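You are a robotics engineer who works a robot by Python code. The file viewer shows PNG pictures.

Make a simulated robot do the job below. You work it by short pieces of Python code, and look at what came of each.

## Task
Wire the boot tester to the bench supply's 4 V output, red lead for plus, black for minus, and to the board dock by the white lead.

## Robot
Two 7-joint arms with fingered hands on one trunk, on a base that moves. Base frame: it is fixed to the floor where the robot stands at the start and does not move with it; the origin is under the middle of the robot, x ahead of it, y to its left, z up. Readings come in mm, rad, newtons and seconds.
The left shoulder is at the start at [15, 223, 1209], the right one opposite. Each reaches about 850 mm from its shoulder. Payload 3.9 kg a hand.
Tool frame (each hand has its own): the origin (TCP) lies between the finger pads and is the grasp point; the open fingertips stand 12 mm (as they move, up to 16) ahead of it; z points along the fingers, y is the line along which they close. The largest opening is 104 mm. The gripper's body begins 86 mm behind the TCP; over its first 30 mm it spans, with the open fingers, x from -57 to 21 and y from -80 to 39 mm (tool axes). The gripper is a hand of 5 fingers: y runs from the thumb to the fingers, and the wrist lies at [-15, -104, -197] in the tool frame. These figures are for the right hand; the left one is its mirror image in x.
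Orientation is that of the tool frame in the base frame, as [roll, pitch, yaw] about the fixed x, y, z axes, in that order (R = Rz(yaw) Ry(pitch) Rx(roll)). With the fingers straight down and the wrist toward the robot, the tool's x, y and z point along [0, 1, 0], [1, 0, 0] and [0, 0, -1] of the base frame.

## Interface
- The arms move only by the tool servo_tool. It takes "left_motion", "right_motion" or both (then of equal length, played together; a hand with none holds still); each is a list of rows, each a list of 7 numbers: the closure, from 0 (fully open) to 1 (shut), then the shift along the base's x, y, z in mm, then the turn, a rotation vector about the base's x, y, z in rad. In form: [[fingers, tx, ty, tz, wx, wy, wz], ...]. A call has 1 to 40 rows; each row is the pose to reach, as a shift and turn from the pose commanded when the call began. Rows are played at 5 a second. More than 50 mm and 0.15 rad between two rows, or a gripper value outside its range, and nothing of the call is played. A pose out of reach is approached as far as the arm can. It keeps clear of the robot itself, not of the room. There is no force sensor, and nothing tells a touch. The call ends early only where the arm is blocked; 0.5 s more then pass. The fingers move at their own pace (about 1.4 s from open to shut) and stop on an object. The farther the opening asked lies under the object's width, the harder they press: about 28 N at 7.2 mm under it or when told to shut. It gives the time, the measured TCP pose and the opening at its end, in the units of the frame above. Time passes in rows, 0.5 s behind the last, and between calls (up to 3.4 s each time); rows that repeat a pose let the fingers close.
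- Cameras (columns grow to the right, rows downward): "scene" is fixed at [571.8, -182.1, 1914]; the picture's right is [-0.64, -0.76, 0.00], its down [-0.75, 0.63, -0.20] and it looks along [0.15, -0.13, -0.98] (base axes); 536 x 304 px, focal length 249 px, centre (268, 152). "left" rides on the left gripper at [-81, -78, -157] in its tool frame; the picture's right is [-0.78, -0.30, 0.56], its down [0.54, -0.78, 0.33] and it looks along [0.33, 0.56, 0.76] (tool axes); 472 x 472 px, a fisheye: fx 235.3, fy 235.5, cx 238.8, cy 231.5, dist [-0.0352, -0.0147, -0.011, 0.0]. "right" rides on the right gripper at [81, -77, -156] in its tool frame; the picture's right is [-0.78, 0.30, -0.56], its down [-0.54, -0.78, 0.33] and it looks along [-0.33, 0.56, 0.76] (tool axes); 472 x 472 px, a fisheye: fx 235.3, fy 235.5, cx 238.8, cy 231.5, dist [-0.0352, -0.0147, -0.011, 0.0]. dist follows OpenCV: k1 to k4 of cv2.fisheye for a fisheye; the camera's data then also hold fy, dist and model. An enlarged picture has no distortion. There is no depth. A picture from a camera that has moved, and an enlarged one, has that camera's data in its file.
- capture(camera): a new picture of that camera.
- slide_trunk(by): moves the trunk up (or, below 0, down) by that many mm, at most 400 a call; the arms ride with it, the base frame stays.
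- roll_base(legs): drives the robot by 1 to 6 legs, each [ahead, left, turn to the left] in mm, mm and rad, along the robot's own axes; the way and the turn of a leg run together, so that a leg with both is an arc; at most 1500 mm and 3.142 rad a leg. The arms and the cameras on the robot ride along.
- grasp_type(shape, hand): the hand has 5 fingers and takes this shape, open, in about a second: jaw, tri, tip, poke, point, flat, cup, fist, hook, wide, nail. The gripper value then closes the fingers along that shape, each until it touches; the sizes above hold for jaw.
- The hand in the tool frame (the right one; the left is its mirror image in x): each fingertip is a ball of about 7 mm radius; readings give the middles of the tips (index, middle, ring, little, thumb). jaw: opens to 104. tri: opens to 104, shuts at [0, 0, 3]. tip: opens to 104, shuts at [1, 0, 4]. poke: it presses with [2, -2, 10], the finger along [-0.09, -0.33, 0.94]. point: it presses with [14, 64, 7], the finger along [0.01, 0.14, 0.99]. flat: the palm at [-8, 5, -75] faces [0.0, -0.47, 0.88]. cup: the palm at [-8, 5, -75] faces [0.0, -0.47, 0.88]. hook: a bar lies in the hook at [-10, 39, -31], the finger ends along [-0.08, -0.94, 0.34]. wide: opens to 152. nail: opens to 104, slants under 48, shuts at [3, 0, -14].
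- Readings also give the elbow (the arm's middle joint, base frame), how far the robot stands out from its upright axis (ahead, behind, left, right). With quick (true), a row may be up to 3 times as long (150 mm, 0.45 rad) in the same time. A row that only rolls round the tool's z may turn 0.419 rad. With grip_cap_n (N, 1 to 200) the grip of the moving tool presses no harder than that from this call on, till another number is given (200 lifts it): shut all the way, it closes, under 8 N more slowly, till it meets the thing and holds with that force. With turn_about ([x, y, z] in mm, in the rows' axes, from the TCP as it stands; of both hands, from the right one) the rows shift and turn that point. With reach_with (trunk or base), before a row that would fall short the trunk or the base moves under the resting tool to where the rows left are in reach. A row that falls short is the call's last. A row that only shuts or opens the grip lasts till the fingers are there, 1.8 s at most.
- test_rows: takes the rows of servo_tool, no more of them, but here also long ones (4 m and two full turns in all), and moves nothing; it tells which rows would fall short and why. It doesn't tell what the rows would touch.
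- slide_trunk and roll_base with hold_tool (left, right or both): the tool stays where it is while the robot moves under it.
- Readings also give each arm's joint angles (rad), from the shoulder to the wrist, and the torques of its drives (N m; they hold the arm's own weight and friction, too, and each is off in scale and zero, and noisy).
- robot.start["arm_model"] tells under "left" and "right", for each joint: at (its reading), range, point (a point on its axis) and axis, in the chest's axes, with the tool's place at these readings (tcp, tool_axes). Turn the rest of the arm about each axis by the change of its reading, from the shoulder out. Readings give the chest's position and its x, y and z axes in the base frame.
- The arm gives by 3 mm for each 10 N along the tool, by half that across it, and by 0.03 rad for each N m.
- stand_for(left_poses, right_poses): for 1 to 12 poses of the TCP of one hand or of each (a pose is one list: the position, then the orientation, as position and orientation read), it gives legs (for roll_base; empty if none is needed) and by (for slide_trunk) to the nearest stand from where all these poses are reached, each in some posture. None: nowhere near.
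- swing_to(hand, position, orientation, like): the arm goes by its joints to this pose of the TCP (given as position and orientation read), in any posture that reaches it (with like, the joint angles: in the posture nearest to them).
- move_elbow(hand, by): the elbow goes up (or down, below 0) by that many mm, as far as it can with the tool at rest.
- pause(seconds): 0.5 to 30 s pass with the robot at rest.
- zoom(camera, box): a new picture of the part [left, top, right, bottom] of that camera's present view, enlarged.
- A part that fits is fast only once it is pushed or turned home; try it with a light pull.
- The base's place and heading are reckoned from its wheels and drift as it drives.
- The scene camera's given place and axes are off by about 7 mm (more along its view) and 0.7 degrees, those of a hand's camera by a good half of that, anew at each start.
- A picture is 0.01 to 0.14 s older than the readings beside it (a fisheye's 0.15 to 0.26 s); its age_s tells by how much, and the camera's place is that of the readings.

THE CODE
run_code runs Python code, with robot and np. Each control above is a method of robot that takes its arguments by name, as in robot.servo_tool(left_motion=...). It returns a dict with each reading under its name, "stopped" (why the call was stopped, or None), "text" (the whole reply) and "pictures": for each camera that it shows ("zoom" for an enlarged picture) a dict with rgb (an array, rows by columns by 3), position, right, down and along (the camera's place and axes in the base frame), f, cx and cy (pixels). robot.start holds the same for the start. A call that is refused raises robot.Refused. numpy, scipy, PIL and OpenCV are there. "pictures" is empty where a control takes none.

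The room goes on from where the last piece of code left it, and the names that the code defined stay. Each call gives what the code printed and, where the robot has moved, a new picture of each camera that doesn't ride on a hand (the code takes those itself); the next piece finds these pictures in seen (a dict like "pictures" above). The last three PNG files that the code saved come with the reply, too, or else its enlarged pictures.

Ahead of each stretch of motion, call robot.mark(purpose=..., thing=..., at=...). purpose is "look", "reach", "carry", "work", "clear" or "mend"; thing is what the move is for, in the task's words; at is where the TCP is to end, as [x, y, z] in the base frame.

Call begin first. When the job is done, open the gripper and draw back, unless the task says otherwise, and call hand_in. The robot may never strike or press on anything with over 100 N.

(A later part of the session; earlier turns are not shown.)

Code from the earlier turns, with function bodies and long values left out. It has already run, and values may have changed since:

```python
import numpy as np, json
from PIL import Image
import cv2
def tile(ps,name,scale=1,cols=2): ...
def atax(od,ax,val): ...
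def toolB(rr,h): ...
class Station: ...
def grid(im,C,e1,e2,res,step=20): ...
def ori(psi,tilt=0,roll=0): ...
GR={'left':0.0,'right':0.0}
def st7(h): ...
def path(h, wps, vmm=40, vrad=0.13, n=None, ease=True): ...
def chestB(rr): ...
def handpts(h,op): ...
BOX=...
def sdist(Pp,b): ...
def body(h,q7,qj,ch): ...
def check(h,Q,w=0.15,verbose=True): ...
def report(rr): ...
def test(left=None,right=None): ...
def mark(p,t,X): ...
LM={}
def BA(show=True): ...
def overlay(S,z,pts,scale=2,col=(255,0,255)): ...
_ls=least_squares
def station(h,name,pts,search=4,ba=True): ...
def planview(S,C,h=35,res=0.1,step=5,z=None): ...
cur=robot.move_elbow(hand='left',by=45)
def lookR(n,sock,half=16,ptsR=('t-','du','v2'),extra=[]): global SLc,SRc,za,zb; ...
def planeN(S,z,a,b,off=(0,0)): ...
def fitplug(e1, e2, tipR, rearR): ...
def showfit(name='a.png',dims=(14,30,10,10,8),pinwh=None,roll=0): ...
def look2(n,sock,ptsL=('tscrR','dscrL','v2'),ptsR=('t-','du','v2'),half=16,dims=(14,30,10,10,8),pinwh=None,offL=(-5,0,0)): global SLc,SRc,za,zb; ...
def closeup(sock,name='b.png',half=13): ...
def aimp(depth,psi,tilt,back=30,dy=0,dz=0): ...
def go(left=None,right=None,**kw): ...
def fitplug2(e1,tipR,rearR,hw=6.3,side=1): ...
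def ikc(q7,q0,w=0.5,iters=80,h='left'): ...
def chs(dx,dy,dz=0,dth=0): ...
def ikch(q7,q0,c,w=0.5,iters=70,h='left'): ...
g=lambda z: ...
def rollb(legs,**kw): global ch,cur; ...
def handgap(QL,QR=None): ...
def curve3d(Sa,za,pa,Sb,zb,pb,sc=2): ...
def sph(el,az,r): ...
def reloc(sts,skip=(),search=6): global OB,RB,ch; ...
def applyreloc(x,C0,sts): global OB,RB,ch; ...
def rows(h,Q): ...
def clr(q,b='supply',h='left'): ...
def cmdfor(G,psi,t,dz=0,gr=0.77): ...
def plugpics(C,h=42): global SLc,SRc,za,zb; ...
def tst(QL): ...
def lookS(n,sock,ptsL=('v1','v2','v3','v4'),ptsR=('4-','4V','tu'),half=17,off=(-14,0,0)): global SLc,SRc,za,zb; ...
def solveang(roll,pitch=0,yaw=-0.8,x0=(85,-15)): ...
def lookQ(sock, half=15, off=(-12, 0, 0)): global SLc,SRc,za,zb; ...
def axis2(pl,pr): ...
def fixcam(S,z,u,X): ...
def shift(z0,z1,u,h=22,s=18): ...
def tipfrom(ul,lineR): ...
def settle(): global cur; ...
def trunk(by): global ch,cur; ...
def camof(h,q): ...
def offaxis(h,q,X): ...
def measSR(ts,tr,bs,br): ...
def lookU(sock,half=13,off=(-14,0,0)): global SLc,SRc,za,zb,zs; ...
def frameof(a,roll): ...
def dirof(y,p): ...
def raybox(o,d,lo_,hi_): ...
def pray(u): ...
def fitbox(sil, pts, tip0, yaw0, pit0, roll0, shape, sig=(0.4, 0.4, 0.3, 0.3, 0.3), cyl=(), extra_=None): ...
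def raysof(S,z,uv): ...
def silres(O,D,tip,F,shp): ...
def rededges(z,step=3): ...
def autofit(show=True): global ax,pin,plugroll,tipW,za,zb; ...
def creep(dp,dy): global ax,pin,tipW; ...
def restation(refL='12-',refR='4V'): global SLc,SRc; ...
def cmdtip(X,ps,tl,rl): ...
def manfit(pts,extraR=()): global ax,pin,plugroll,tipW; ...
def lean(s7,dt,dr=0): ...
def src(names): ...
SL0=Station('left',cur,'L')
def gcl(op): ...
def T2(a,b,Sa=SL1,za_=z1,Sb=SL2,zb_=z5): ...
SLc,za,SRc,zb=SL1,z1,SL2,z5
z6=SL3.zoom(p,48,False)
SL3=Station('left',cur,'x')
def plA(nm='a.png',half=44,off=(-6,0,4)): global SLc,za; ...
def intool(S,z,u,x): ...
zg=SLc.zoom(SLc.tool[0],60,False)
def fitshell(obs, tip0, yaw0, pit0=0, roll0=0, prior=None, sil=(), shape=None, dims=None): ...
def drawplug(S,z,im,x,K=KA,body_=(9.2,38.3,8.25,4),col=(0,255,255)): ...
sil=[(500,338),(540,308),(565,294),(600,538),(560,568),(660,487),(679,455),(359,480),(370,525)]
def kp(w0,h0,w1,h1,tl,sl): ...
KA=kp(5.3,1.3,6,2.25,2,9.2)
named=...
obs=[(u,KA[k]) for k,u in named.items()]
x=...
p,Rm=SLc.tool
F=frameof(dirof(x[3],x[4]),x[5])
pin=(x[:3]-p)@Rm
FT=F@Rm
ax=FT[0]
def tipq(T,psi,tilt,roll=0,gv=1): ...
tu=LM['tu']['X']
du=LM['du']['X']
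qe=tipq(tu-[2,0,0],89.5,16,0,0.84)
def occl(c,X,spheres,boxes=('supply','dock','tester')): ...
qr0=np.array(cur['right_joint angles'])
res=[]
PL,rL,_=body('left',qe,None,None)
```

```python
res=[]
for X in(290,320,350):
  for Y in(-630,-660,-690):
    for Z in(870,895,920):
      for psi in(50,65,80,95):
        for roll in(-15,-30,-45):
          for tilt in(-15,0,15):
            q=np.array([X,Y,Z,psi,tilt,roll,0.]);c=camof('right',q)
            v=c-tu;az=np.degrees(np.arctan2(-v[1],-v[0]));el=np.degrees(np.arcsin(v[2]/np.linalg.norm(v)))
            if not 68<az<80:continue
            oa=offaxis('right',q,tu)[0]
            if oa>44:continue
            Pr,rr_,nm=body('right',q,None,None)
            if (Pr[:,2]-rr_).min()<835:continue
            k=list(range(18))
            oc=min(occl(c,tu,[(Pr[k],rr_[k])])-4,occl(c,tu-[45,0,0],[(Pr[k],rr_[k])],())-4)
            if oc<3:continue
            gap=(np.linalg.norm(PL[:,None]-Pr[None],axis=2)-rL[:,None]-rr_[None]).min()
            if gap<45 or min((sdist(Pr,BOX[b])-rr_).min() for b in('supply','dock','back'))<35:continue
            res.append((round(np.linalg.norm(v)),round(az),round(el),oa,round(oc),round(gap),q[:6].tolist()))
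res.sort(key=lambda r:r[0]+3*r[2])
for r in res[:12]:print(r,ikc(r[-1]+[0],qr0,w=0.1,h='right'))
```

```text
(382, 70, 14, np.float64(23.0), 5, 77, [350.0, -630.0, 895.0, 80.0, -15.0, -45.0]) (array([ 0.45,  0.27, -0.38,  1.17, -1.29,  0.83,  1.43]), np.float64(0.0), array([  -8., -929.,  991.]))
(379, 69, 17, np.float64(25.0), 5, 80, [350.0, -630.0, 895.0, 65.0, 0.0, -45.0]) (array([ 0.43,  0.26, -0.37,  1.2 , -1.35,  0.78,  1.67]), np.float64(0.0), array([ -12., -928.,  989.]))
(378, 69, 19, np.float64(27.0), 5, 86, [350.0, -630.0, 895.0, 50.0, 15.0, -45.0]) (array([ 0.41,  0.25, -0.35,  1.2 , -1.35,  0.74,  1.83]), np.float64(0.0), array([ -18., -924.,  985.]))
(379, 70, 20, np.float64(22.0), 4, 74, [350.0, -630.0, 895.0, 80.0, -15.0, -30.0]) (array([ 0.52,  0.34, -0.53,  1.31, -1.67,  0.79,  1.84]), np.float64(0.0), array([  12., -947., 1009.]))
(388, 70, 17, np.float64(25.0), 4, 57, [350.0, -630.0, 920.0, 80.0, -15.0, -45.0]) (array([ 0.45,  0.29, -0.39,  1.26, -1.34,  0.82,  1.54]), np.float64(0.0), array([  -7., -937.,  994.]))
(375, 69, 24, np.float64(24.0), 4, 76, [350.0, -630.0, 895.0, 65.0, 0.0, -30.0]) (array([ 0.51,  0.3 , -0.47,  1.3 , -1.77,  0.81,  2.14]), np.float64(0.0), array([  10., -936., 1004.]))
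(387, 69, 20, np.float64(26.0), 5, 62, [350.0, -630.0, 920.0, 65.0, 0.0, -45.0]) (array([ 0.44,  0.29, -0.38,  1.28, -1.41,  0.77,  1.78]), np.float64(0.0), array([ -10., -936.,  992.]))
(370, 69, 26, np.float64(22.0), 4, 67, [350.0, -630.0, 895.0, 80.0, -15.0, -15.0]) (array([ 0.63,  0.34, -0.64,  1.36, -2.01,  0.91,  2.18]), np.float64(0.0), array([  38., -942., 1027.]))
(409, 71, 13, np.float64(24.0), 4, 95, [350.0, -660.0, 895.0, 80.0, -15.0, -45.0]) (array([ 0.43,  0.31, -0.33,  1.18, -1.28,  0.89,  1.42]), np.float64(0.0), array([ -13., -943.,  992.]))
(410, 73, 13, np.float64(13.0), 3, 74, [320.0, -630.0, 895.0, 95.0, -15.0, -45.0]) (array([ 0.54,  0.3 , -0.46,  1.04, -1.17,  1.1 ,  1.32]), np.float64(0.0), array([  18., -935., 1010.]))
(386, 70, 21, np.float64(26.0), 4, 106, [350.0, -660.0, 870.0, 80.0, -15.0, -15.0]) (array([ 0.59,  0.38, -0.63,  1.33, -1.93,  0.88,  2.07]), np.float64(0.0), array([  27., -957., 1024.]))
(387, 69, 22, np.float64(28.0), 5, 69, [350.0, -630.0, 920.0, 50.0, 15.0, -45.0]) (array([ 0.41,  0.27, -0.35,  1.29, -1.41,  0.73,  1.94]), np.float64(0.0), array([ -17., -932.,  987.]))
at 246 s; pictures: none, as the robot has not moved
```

```python
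s0=st7('left')
wps=[[90,-225,826,-90,16,-1,1],[104,-219,868,-78,14,0,1],[140,-229,922,-48,12,0,1],[192,-275,950,-8,12,0,1],[262,-322,944,30,13,0,1],[312,-368,915,58,15,0,1],[316,-398,899,74,16,0,1]]
QL=path('left',wps,vmm=26,vrad=0.135);QL=np.vstack([QL,QL[-1],QL[-1]])
obsR=[340,-642,892,72,-8,-30,0]
QR=path('right',[obsR],n=len(QL)-6);QR=np.vstack([QR,np.repeat(QR[-1:],6,0)])
check('left',QL,0.1);check('right',QR,0.1);handgap(QL,QR);test(QL,QR)
for q in QL:
    Rm=ori(*q[3:6]);T=q[:3]+Rm@pin;Rr_=q[:3]+Rm@(pin-46*ax)
    print(q[:6].round(),clr(q),'tip',T.round(),int(min(sdist(T[None],BOX[b])[0] for b in('supply','tester'))),'rear',Rr_.round(),int(sdist(Rr_[None],BOX['supply'])[0]))
```

```text
left 27 rows ikerr 0.0 q [ 0.96  0.06 -0.83  0.9   0.04 -1.94  1.51] elbow [  48. -388. 1091.] {'table': (12, 'itip', 0), 'supply': (3, 'mPIP', 0), 'tester': (12, 'itip', 26), 'back': (48, 'cam', 26), 'lwall': (56, 'elbow', 6)}
right 27 rows ikerr 0.0 q [ 0.49  0.38 -0.54  1.37 -1.71  0.76  2.02] elbow [   2. -961. 1007.] {'table': (54, 'ttip', 26)}
handgap (121, 'cam', 'itip', 23)
every row is in reach
left fingertips at the last pose, as now bent (base frame): [[902.0, -565.0, 896.0], [897.0, -579.0, 955.0], [885.0, -570.0, 967.0], [879.0, -563.0, 975.0], [880.0, -580.0, 897.0]]
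right fingertips at the last pose, as now bent (base frame): [[809.0, -752.0, 917.0], [747.0, -799.0, 930.0], [749.0, -816.0, 937.0], [750.0, -827.0, 942.0], [726.0, -811.0, 858.0]]
[  90. -226.  822.  -91.   16.   -1.]   2 mPIP   tip [  58. -222.  815.] 67 rear [ 104. -222.  815.] 51
[  93. -222.  842.  -87.   16.   -1.]   3 mPIP   tip [  61. -220.  836.] 67 rear [ 107. -217.  835.] 57
[ 102. -219.  863.  -80.   14.   -0.]   7 iPIP   tip [  70. -221.  858.] 61 rear [ 115. -212.  857.] 61
[ 110. -220.  881.  -73.   13.    0.]   5 iPIP   tip [  79. -225.  876.] 53 rear [ 122. -211.  874.] 62
[ 119. -221.  896.  -65.   13.    0.]   4 iPIP   tip [  88. -231.  892.] 44 rear [ 130. -212.  889.] 62
[ 128. -224.  909.  -58.   12.    0.]  11 iPIP   tip [  98. -238.  905.] 35 rear [ 137. -213.  902.] 60
[ 137. -228.  919.  -51.   12.    0.]  16 iDIP   tip [ 109. -245.  915.] 28 rear [ 144. -216.  912.] 58
[ 146. -232.  927.  -43.   12.    0.]  18 iDIP   tip [ 121. -253.  923.] 21 rear [ 152. -219.  920.] 54
[ 155. -239.  934.  -36.   12.    0.]  20 iDIP   tip [ 133. -263.  930.] 12 rear [ 159. -225.  927.] 48
[ 164. -248.  941.  -29.   12.    0.]  19 itip   tip [ 145. -274.  937.] 11 rear [ 166. -234.  934.] 41
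[ 173. -258.  946.  -21.   12.    0.]  15 itip   tip [ 158. -286.  942.] 16 rear [ 174. -243.  939.] 33
[ 183. -268.  949.  -14.   12.    0.]  14 itip   tip [ 172. -298.  945.] 20 rear [ 182. -253.  942.] 26
[ 194. -277.  950.   -7.   12.    0.]  15 itip   tip [ 187. -308.  946.] 20 rear [ 191. -263.  943.] 21
[ 207. -285.  950.    1.   12.    0.]  14 itip   tip [ 203. -318.  946.] 20 rear [ 202. -272.  942.] 17
[ 220. -294.  949.    8.   12.    0.]  13 itip   tip [ 221. -326.  945.] 19 rear [ 214. -281.  942.] 16
[ 234. -303.  948.   15.   12.    0.]  12 itip   tip [ 239. -335.  943.] 18 rear [ 226. -291.  940.] 15
[ 248. -312.  946.   23.   13.    0.]  11 itip   tip [ 257. -343.  941.] 17 rear [ 239. -301.  939.] 13
[ 262. -322.  944.   30.   13.    0.]  10 ttip   tip [ 275. -352.  939.] 28 rear [ 251. -312.  937.] 12
[ 277. -333.  939.   37.   13.    0.]  17 ttip   tip [ 294. -361.  934.] 44 rear [ 265. -325.  932.] 16
[ 293. -345.  931.   45.   14.    0.]  30 ttip   tip [ 313. -371.  926.] 47 rear [ 281. -338.  924.] 30
[ 306. -358.  922.   52.   15.    0.]  43 tIP    tip [ 329. -380.  916.] 36 rear [ 293. -353.  915.] 42
[ 313. -370.  914.   59.   15.    0.]  49 tIP    tip [ 338. -390.  908.] 27 rear [ 298. -367.  907.] 47
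[ 315. -384.  906.   67.   16.    0.]  48 lPIP   tip [ 343. -400.  900.] 19 rear [ 300. -382.  900.] 49
[ 316. -394.  901.   72.   16.    0.]  43 lPIP   tip [ 345. -407.  895.] 14 rear [ 301. -394.  895.] 50
[ 316. -398.  899.   74.   16.    0.]  41 lPIP   tip [ 346. -411.  893.] 12 rear [ 301. -398.  893.] 50
[ 316. -398.  899.   74.   16.    0.]  41 lPIP   tip [ 346. -411.  893.] 12 rear [ 301. -398.  893.] 50
[ 316. -398.  899.   74.   16.    0.]  41 lPIP   tip [ 346. -411.  893.] 12 rear [ 301. -398.  893.] 50
at 246 s; pictures: scene
```

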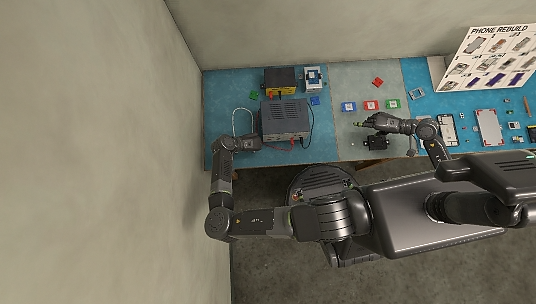

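```python
wps=[[90,-224,827,-90,16,-1,1],[102,-212,868,-79,14,0,1],[140,-222,922,-50,12,0,1],[202,-270,951,-14,12,0,1],[275,-312,946,16,13,0,1],[326,-361,919,48,15,0,1],[319,-398,899,74,16,0,1]]
QL=path('left',wps,vmm=27,vrad=0.135);QL=np.vstack([QL,QL[-1],QL[-1]])
QR=path('right',[obsR],n=len(QL)-6);QR=np.vstack([QR,np.repeat(QR[-1:],6,0)])
check('left',QL,0.1);handgap(QL,QR)
print([clr(q).split()[0] for q in QL])
mark('carry','white lead USB-A plug',QL[-1])
go(left=QL,right=QR)
imL=plA(off=(-14,-2,2))
SRc=Station('right',cur,'R');p,Rm=SLc.tool
zb=SRc.zoom(np.array([300,-414,865.]),42,False)
tile([imL,g({'rgb':overlay(SRc,zb,[np.r_[p+Rm@pin,0.5]])})],'a.png',1)
SSc=Station('scene',cur,'sc');z3=SSc.zoom(np.array([230,-280,820.]),60,False);tile([g(z3)],'c.png',2.5,1)
tile([g(SLc.base),g(SRc.base)],'b.png',2)
```

```text
left 27 rows ikerr 0.0 q [ 0.96  0.04 -0.8   0.88  0.01 -1.93  1.49] elbow [  49. -393. 1091.] {'table': (12, 'itip', 0), 'supply': (3, 'mPIP', 0), 'tester': (10, 'itip', 24), 'back': (45, 'cam', 26), 'lwall': (57, 'elbow', 6)}
handgap (121, 'cam', 'iDIP', 21)
['3', '7', '14', '12', '11', '16', '22', '23', '25', '22', '17', '16', '15', '14', '14', '18', '28', '41', '51', '58', '60', '61', '54', '47', '43', '43', '43']
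left at [ 319.15 -397.64  900.1 ] ang [73.81 15.99  0.03] err [0.15 0.36 1.1 ] open 0.1 q [ 0.89  0.01 -0.64  0.94 -0.18 -1.95  1.4 ] elb [  41. -406. 1074.]
right at [ 338.36 -642.53  890.  ] ang [ 72.23  -7.94 -29.93] err [-1.64 -0.53 -2.  ] open 103.9 q [ 0.4   0.21 -0.27  1.4  -1.91  0.96  1.98] elb [ -19. -920.  978.]
t 252.3 stopped None chest [-231.94 -655.18 1266.6 ] tipsL [[-2.1, 1.4, 3.6], [6.0, -5.1, 2.7]]
tau [21.99, 0.35, 1.14, 2.4, -0.81, -0.36, -0.1]
tipsB [[320.5, -396.6, 896.1], [311.5, -400.7, 899.2]]
at 253 s; pictures: scene, a.png, c.png, b.png
```

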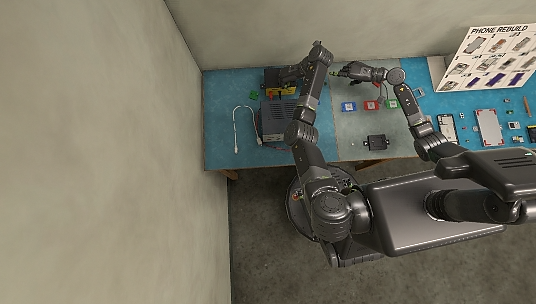

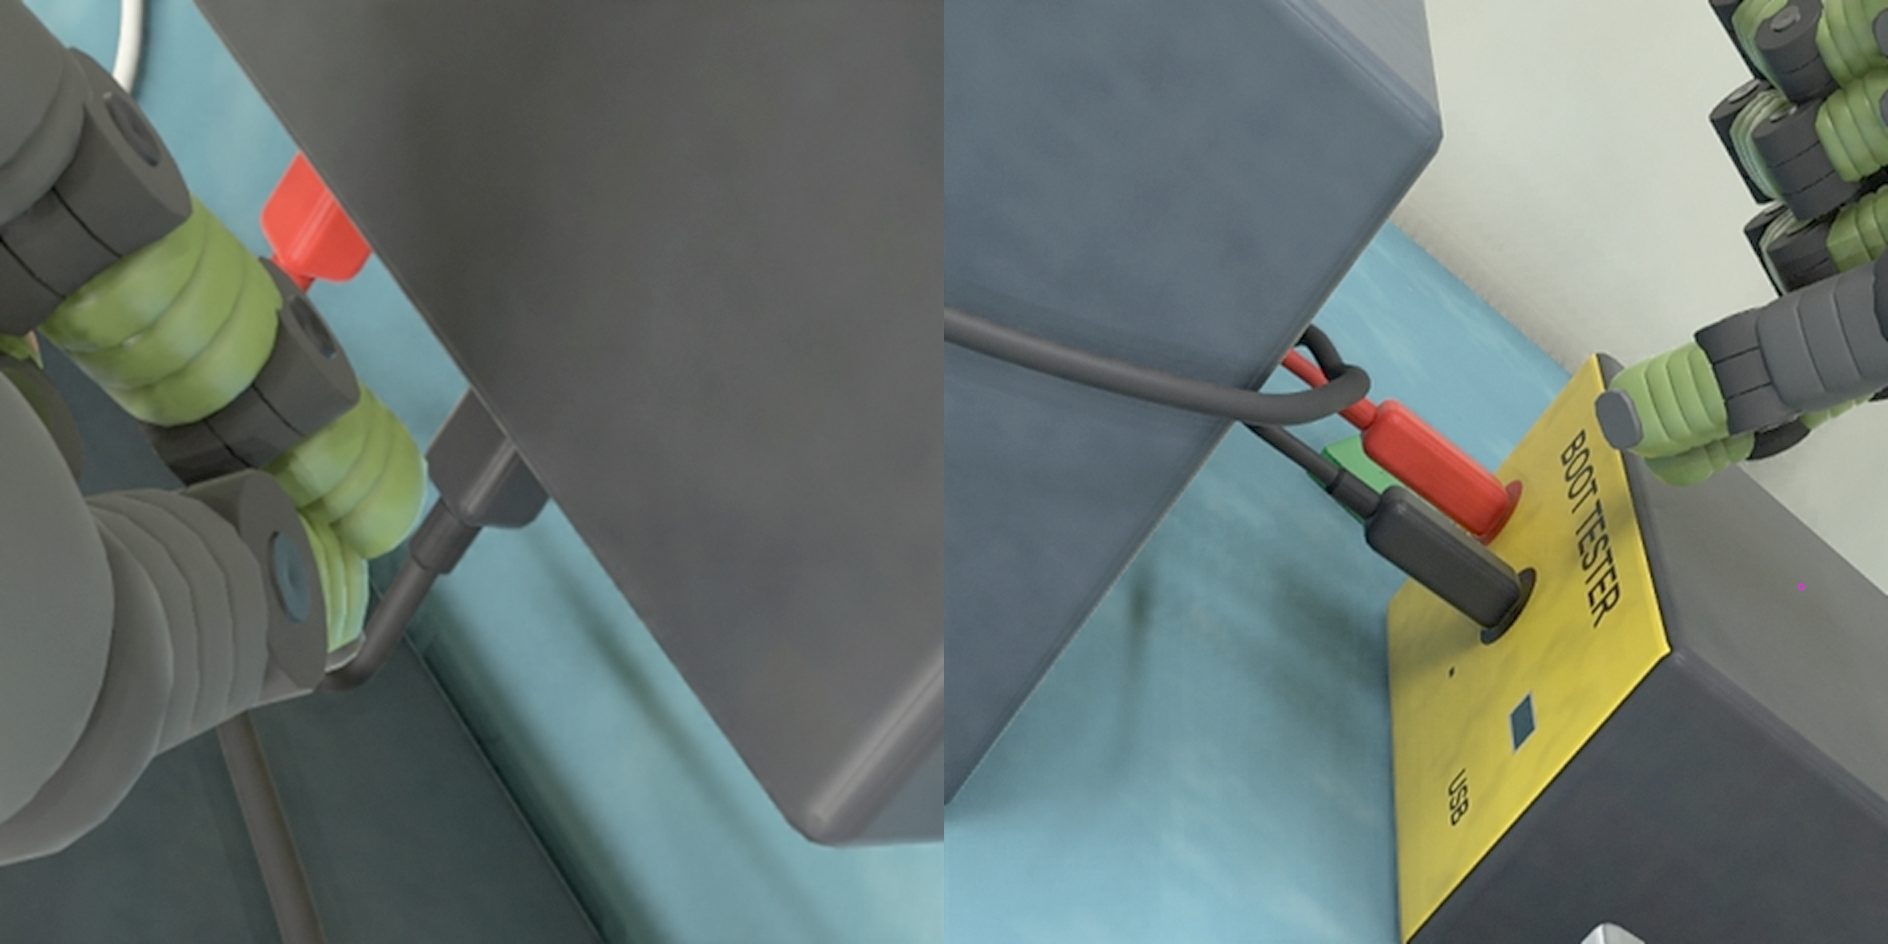

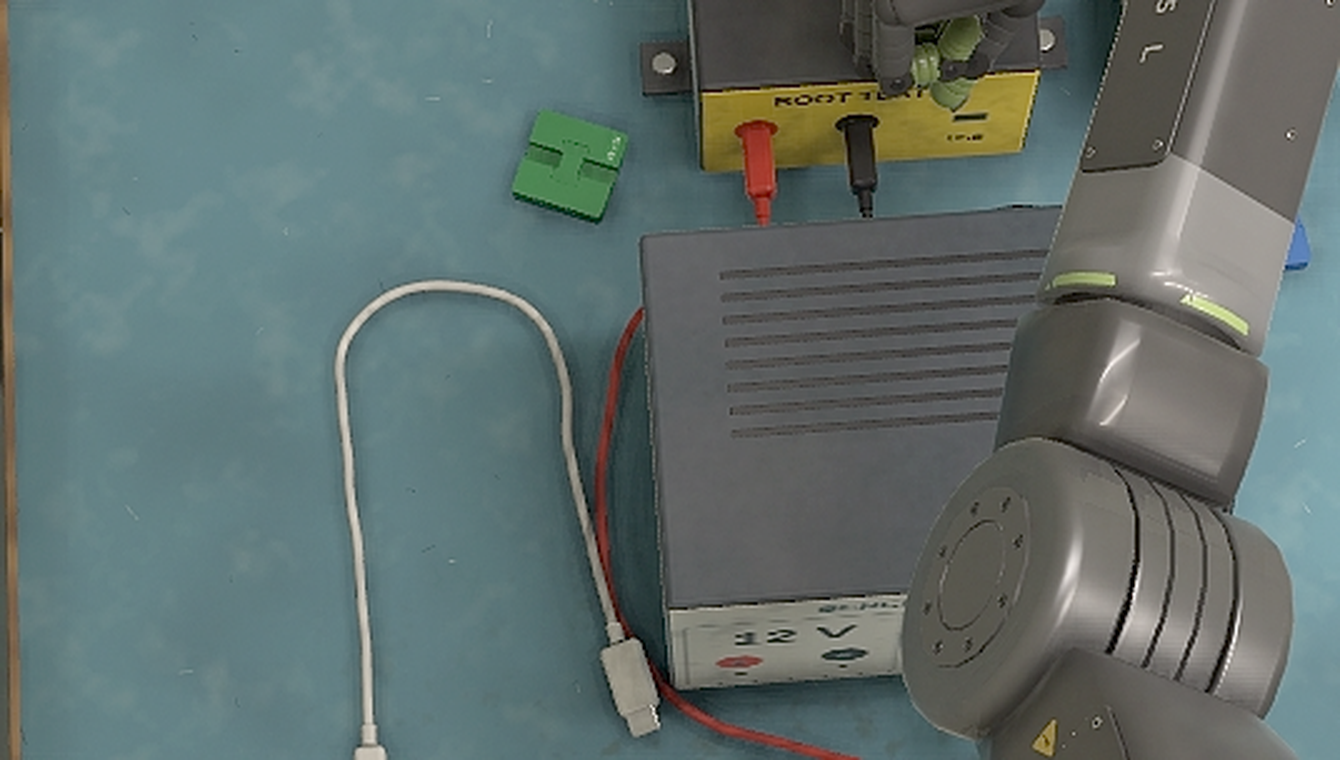

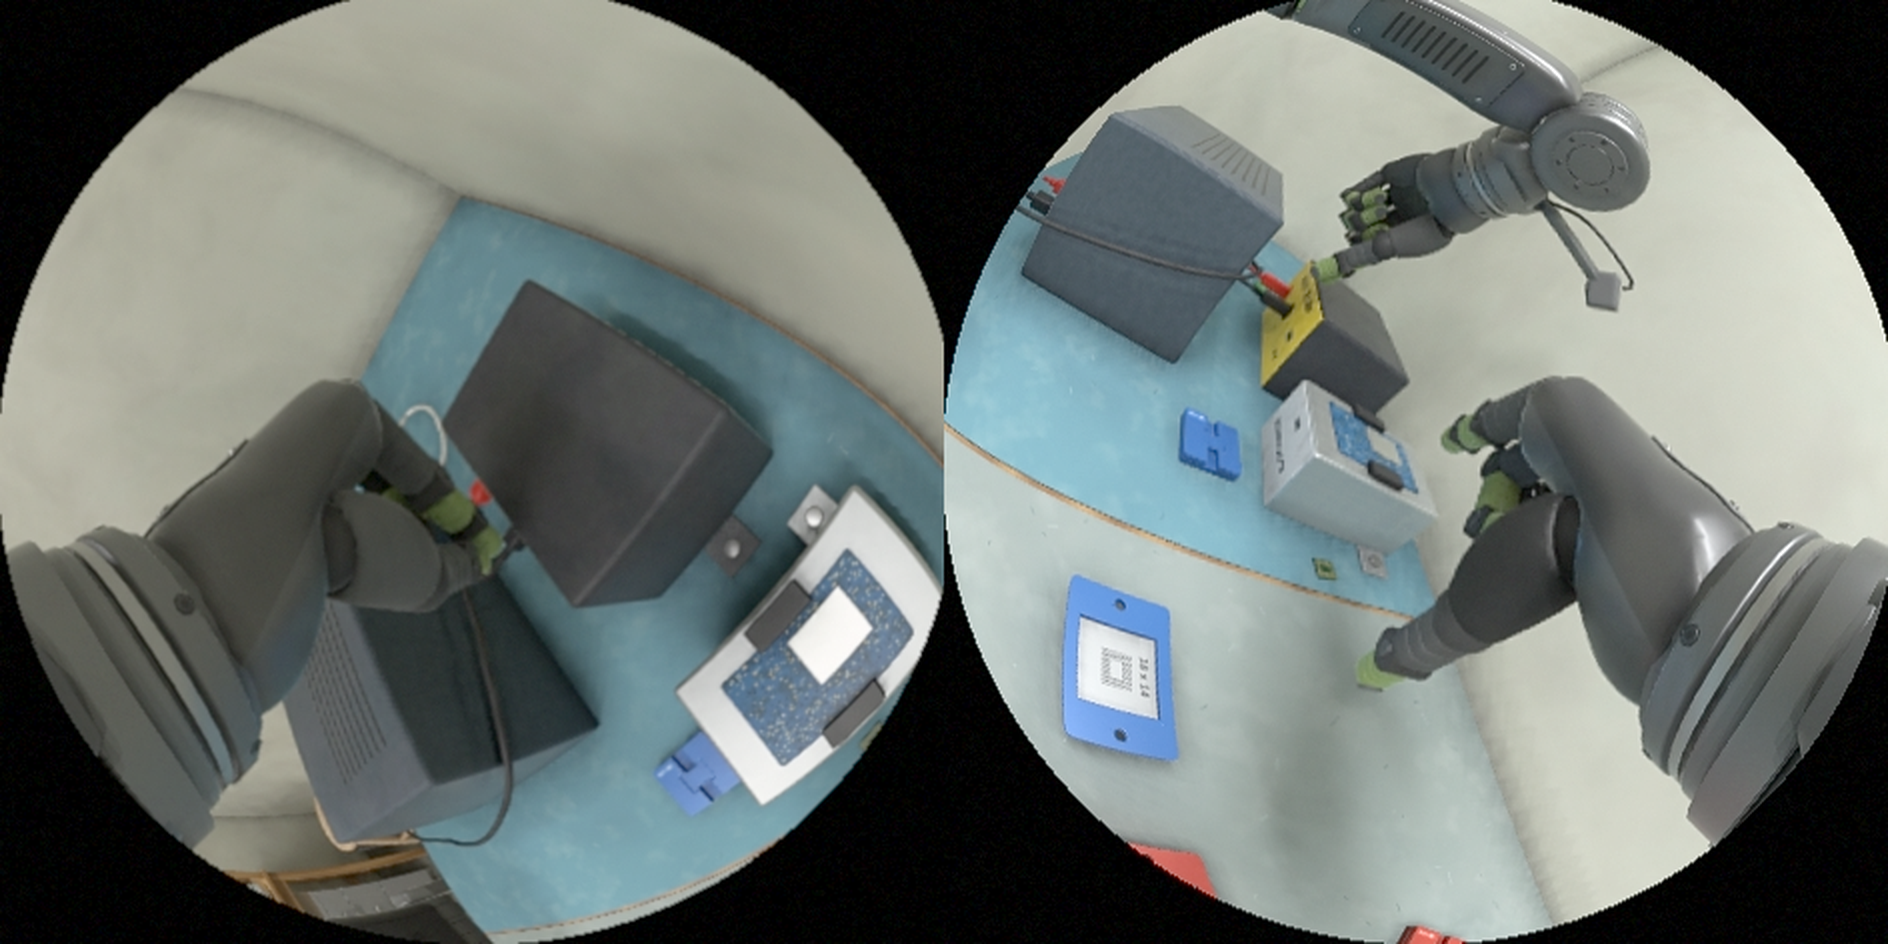

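```python
SLc=station('left','Lw2',['v2','v4','tscrR','cFR','cFL','pcb1','pcb2','dscrL'],4,False);SRc=station('right','Rw2',['tu','tR','du','dB','dK','v2','chip','blue'],4,False);BA(2)
SSc=station('scene','Sw2',['v1','v3','12+','green','tscrL','scA'],4,False)
z3=SSc.zoom(np.array([85,-255,805.]),45,False)
Image.fromarray(g({'rgb':planview(SSc,np.array([100,-255,808.]),60,0.125,10,z3)})).save('c.png')
za=SLc.zoom(np.array([262,-420,860.]),70,False);zb=SRc.zoom(np.array([270,-430,865.]),42,False)
tile([np.clip(255*(overlay(SLc,za,[])/255.)**0.5,0,255).astype(np.uint8),g({'rgb':overlay(SRc,zb,[])})],'a.png',1)
def handview(name='b.png',op=0):
    p,Rm=toolB(cur,'left');zh=SRc.zoom(p+Rm@[10,0,-45],52,False)
    Hp=handpts('left',op);pts=[np.r_[p+Rm@h[:3],h[3]] for h in Hp[:17]]
    im=SRc.rect(p+Rm@[10,0,-45],-Rm[:,0],Rm[:,2],75,75,0.16,zh)
    tile([g({'rgb':overlay(SRc,zh,pts)}),g({'rgb':grid(im,np.array([10,0,-45.]),np.array([-1,0,0]),np.array([0,0,1]),0.16,10)})],name,1)
    return zh
zh0=handview()
```

```text
Lw2 matched ['v2', 'v4', 'pcb1', 'pcb2', 'tscrR', 'cFR']
Rw2 matched ['v2', 'chip', 'pcb1', 'pcb2', 'dK']
cost 321.8
left [ 0.07  1.41 -8.2   4.84 -0.96 -1.13]
right [ -1.12   1.16 -11.34  -4.1   -4.21   2.09]
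scene [-4.35 -1.82 -2.82  2.26  1.69 19.37]
Lw2 [ 0.65 -1.85  0.19  1.6   0.28 -1.39] {'tscrR': 0.3} 6
Rw2 [ 0.76  0.59  1.31 -1.31  1.46 -0.6 ] {'v2': 0.3} 5
{'t+': [328.7, -325.9, 841.7], 't-': [328.0, -367.8, 841.8], 'tu': [327.0, -414.7, 841.8], 'du': [325.0, -527.8, 842.1], '4+': [101.5, -401.7, 842.0], '4-': [101.0, -443.4, 842.0], 'v1': [232.1, -303.1, 924.9], 'v2': [230.8, -442.9, 925.0], 'scA': [405.9, -217.0, 800.1], 'chip': [368.1, -596.3, 800.5], 'tscrL': [379.4, -289.8, 806.2]}
Sw2 matched ['v1', 'v3', 'tscrL', 'scA', 'green', 't-', 'tu', 'tB', 'tscrR']
at 253 s; pictures: c.png, a.png, b.png
```

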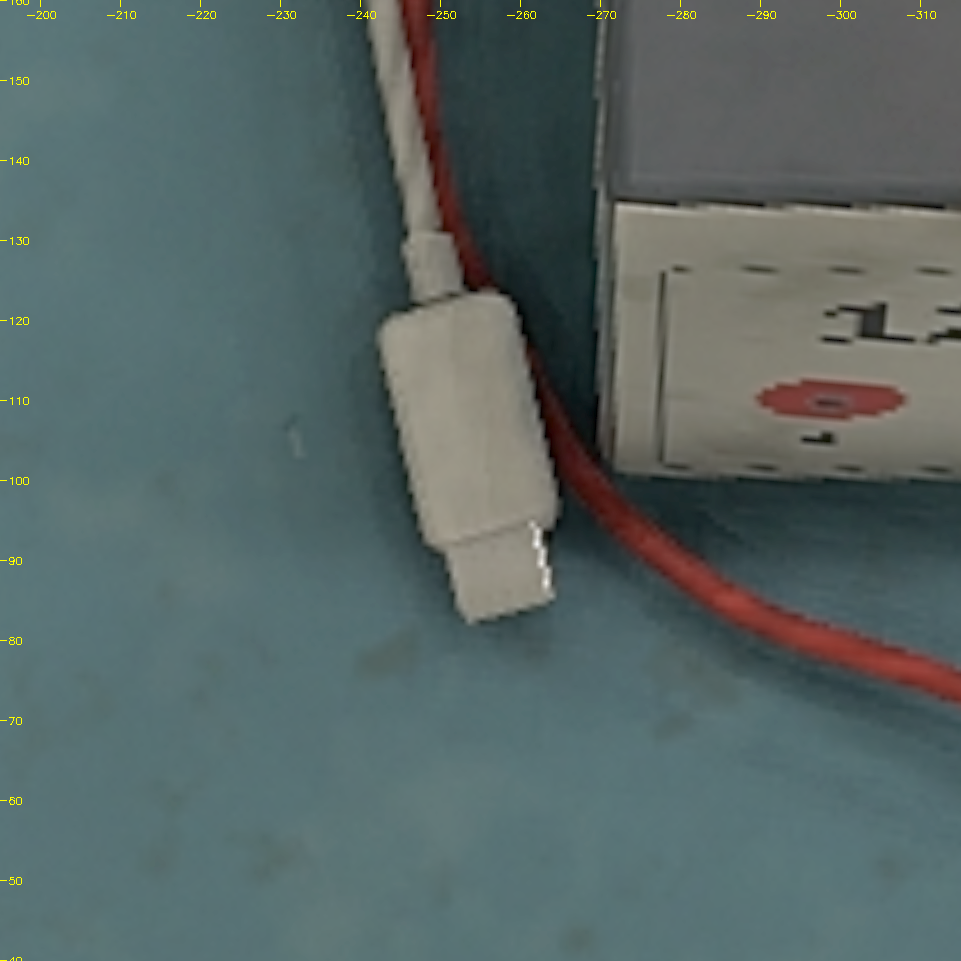

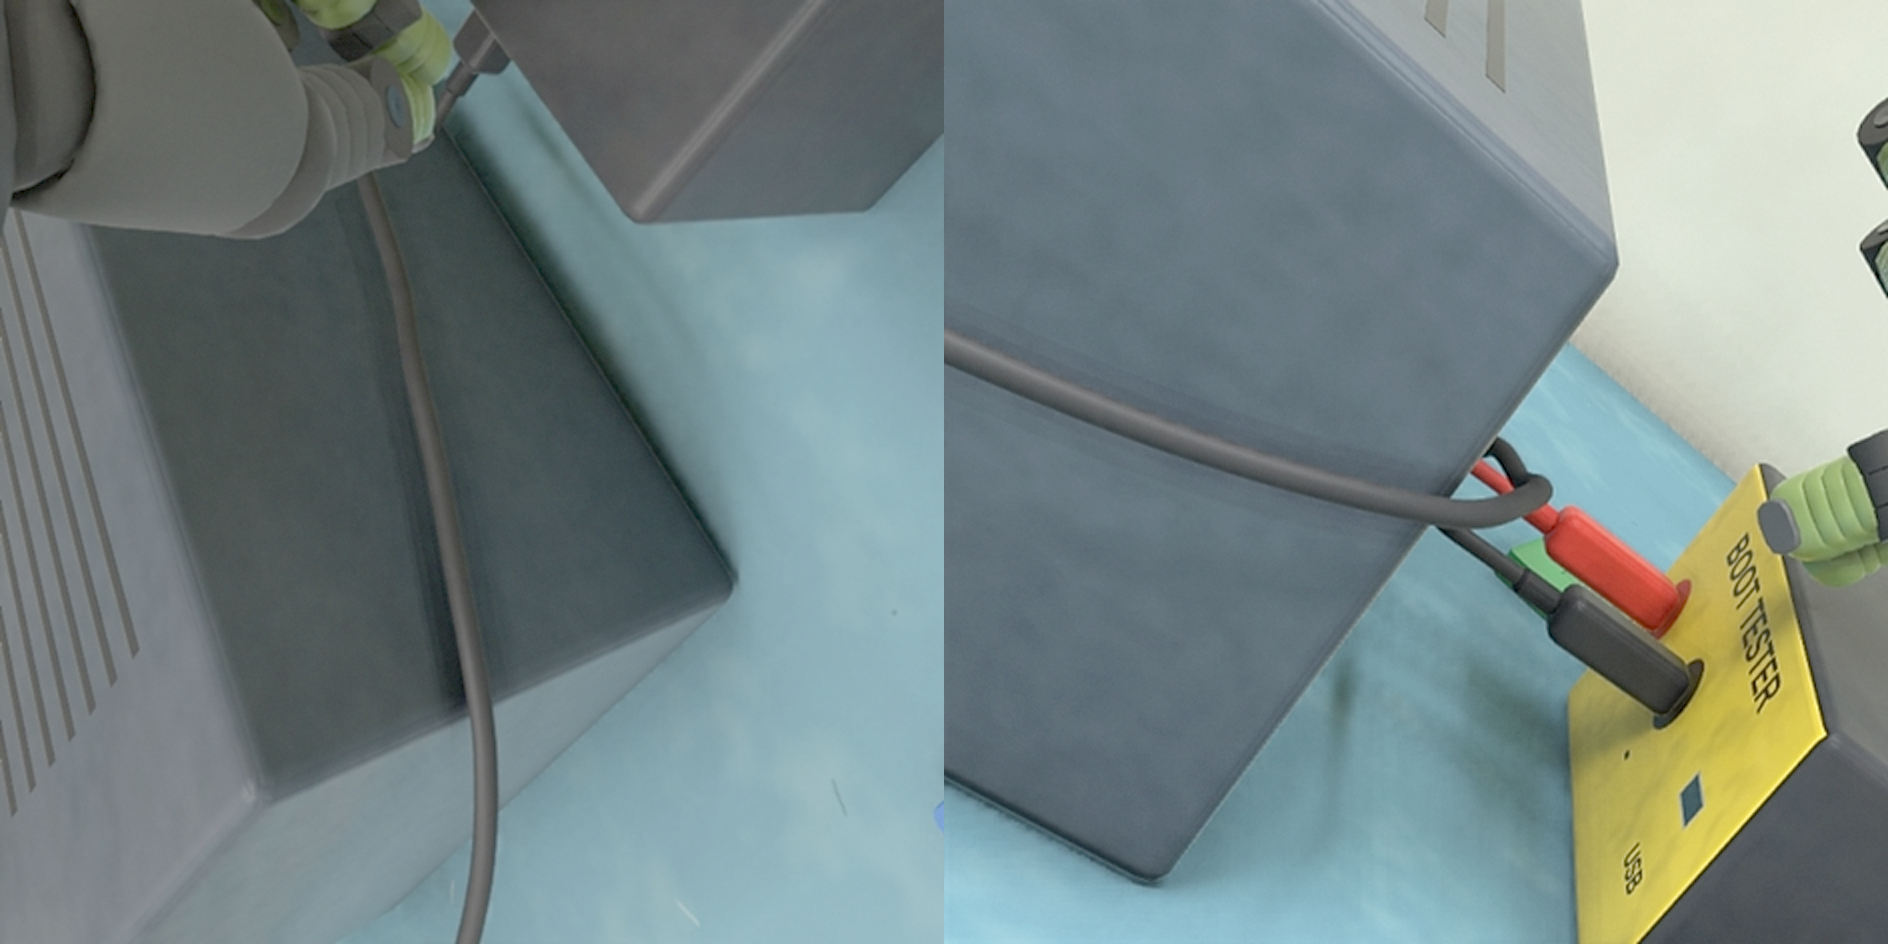

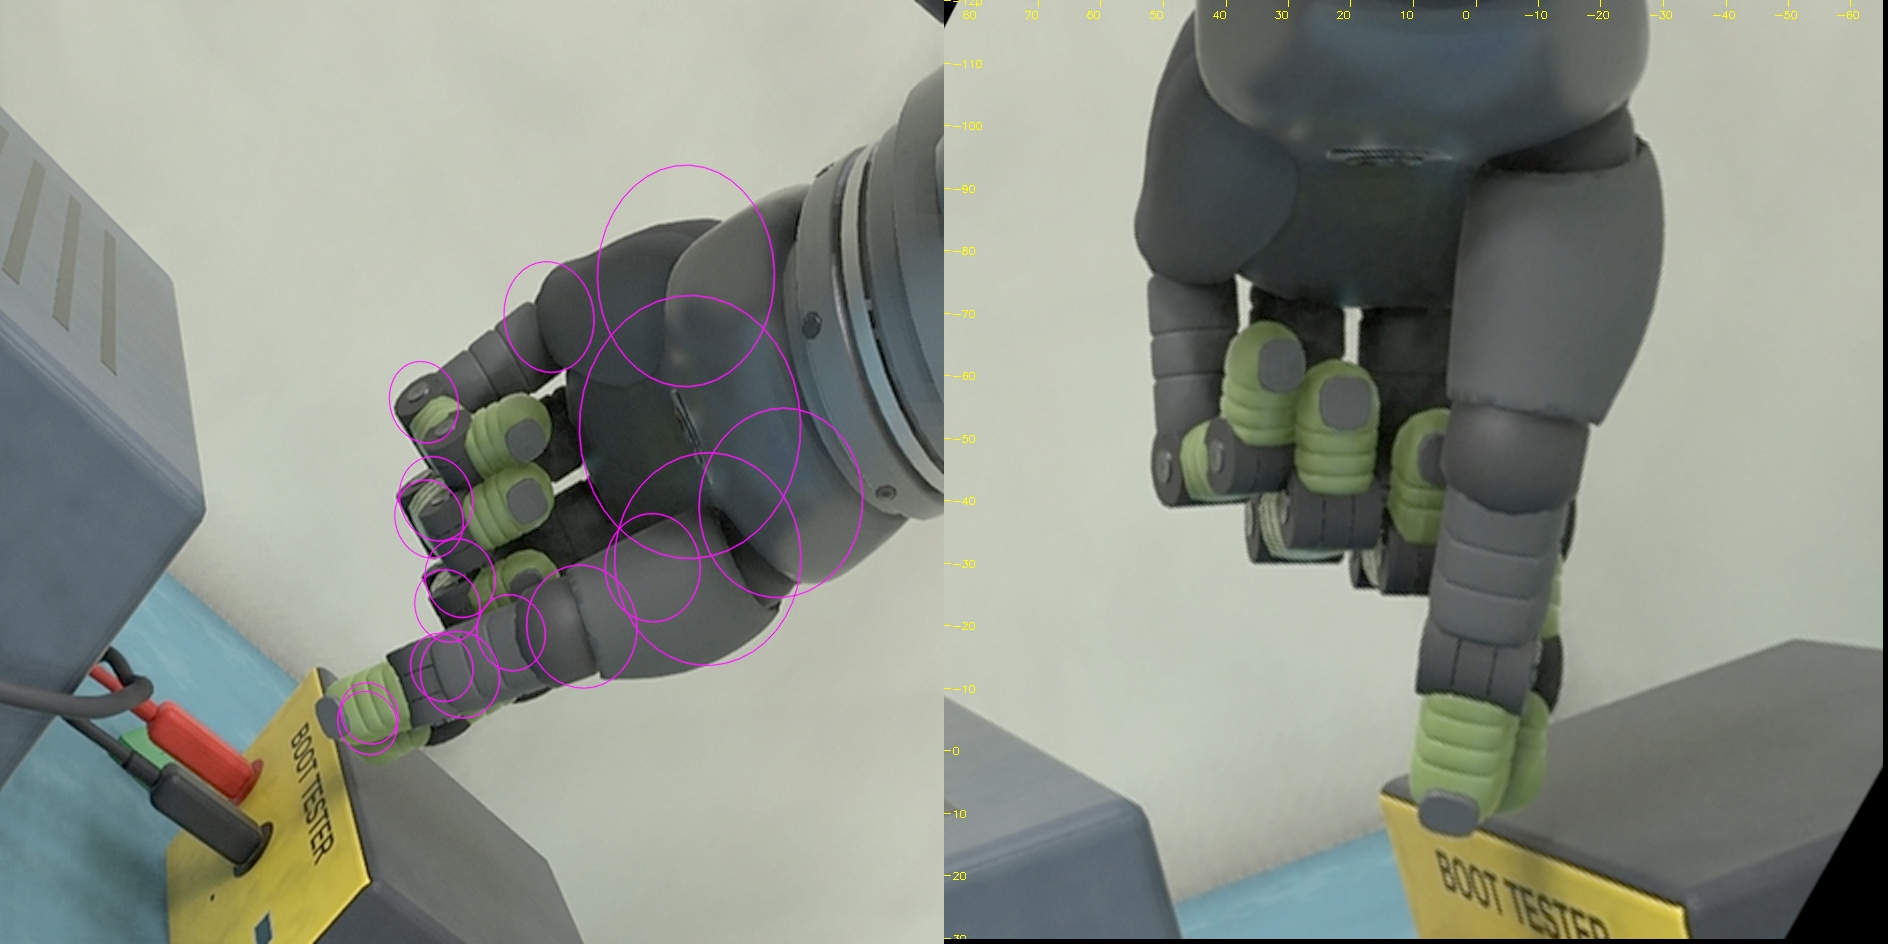

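```python
mark('mend','white lead USB-A plug',[108,-196,840])
cur=robot.grasp_type(shape='nail',hand='left');GR['left']=0.0;report(cur);print(cur['left_fingertips'])
itip=np.array(cur['left_fingertips'][0])
hv=np.r_[np.array([107,-251,838.])-ori(-88,8,3)@itip,-88,8,3,0.0]
wps=[[318,-365,928,55,12,0,0],[275,-285,952,15,8,0,0],[190,-205,940,-35,8,0,0],[120,-182,885,-75,8,2,0],hv]
QL=path('left',wps,vmm=35,vrad=0.14);QL=np.vstack([QL,QL[-1],QL[-1]])
ch=chestB(cur);check('left',QL,0.1);handgap(QL);print([clr(q) for q in QL]);print(tst(QL),hv)
```

```text
left at [ 319.41 -397.82  899.7 ] ang [73.81 15.99  0.03] err [0.41 0.18 0.7 ] open 93.1 q [ 0.89  0.01 -0.64  0.93 -0.18 -1.95  1.4 ] elb [  41. -406. 1074.]
right at [ 338.5  -642.56  889.8 ] ang [ 72.23  -7.94 -29.93] err [-1.5  -0.56 -2.2 ] open 103.9 q [ 0.4   0.21 -0.27  1.4  -1.91  0.96  1.98] elb [ -19. -920.  978.]
t 253.9 stopped None chest [-231.82 -655.34 1266.6 ] tipsL [[0.4, 53.1, 3.6], [0.8, -55.0, 1.5]]
[[0.4, 53.1, 3.6], [8.9, -3.7, -47.0], [25.2, -7.3, -54.9], [36.0, -8.3, -62.7], [0.8, -55.0, 1.5]]
left 25 rows ikerr 0.0 q [ 0.23  1.11 -0.44  1.45  1.76 -1.28 -1.79] elbow [-204. -134. 1121.] {'table': (31, 'itip', 22), 'supply': (10, 'itip', 22), 'tester': (15, 'itip', 0), 'back': (54, 'cam', 0), 'lwall': (53, 'wrist', 19)}
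handgap (125, 'cam', 'iDIP', 0)
[' 41 ttip  ', ' 35 ttip  ', ' 28 ttip  ', ' 20 ttip  ', ' 12 ttip  ', ' 11 ttip  ', ' 15 ttip  ', ' 17 ttip  ', ' 17 ttip  ', ' 18 ttip  ', ' 29 ttip  ', ' 44 itip  ', ' 35 itip  ', ' 31 itip  ', ' 30 itip  ', ' 29 itip  ', ' 29 itip  ', ' 29 itip  ', ' 29 itip  ', ' 28 itip  ', ' 23 itip  ', ' 14 itip  ', ' 10 itip  ', ' 10 itip  ', ' 10 itip  ']
every row is in reach [ 104.26 -198.22  844.28  -88.      8.      3.      0.  ]
at 254 s; pictures: scene
```

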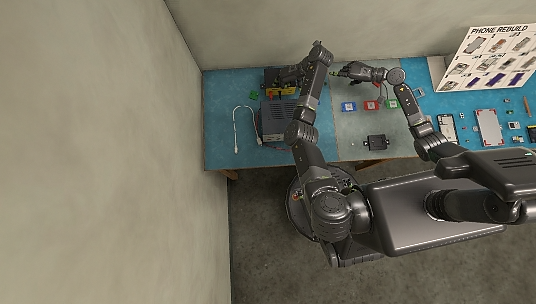

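```python
hv=np.r_[np.array([106,-249,840.])-ori(-88,8,3)@np.array([0,57.5,2.5]),-88,8,3,0.0]
wps=[[320,-365,932,55,12,0,0],[278,-282,955,15,8,0,0],[190,-200,940,-35,8,0,0],[120,-180,885,-75,8,2,0],hv]
QL=path('left',wps,vmm=35,vrad=0.14);QL=np.vstack([QL,QL[-1],QL[-1]])
mark('mend','white lead USB-A plug',hv)
go(left=QL)
SLc=station('left','Lw3',['12+','12-','12V','4V'],4,False);BA(2)
za=SLc.zoom(np.array([105,-250,812.]),42,False);p,Rm=SLc.tool
z7=SLc.zoom(np.array([105,-235,830.]),90,False)
tile([g({'rgb':overlay(SLc,za,[np.r_[p+Rm@SLc.tips[0],7]])}),g({'rgb':overlay(SLc,z7,[])})],'a.png',1)
Image.fromarray(g({'rgb':planview(SLc,np.array([105,-250,809.]),40,0.1,5,za)})).save('b.png');print(SLc.tips,p+Rm@SLc.tips[0])
```

```text
left at [ 103.61 -191.02  845.7 ] ang [-87.97   7.86   3.1 ] err [-0.05  0.74  0.22] open 97.2 q [ 0.21  1.08 -0.37  1.44  1.72 -1.33 -1.79] elb [-204. -139. 1115.]
right at [ 338.29 -641.09  890.2 ] ang [ 72.38  -8.06 -29.75] err [-1.71  0.91 -1.8 ] open 103.9 q [ 0.41  0.21 -0.27  1.39 -1.91  0.96  1.97] elb [ -18. -917.  979.]
t 259.9 stopped None chest [-234.18 -652.98 1266.7 ] tipsL [[-0.5, 57.9, 2.9], [-0.1, -59.2, 1.1]]
tau [11.37, 12.6, 5.89, 0.97, 0.91, -0.23, -0.05]
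Lw3 matched ['v4', '12+', '12-', '4+', '4-', '12V', '4Vb']
cost 366.6
left [ 0.08  1.58 -8.2   4.96 -1.3  -1.27]
right [ -1.1    1.2  -11.4   -4.02  -4.4    2.03]
scene [-3.11 -1.88 -1.83  2.67  1.12 19.73]
Sw2 [ 0.   -0.   -0.    0.22  0.28  0.06] {'v1': 0.8, 'v3': 0.8, 'tscrL': 0.8, 'scA': 1.2, 'green': 0.7, 't-': 0.8, 'tu': 0.7, 'tB': 0.9, 'tscrR': 1.4} 9
Lw3 [-0.17  0.94 -0.32 -0.27 -0.72 -0.77] {} 7
{'t+': [328.5, -326.1, 841.7], 't-': [327.9, -367.9, 841.7], 'tu': [326.9, -414.7, 841.8], 'du': [324.9, -527.9, 842.1], '4+': [101.4, -401.5, 842.0], '4-': [100.9, -443.3, 842.0], 'v1': [232.0, -303.2, 924.9], 'v2': [230.7, -443.1, 925.0], 'scA': [405.8, -217.1, 800.2], 'chip': [368.0, -596.3, 800.5], 'tscrL': [379.3, -289.9, 806.3]}
[[ -0.5  57.9   2.9]
 [  8.9  -3.7 -47. ]
 [ 25.2  -7.3 -54.9]
 [ 36.1  -7.8 -61.4]
 [ -0.1 -59.2   1.1]] [ 105.55 -248.64  839.63]
at 262 s; pictures: scene, a.png, b.png
```

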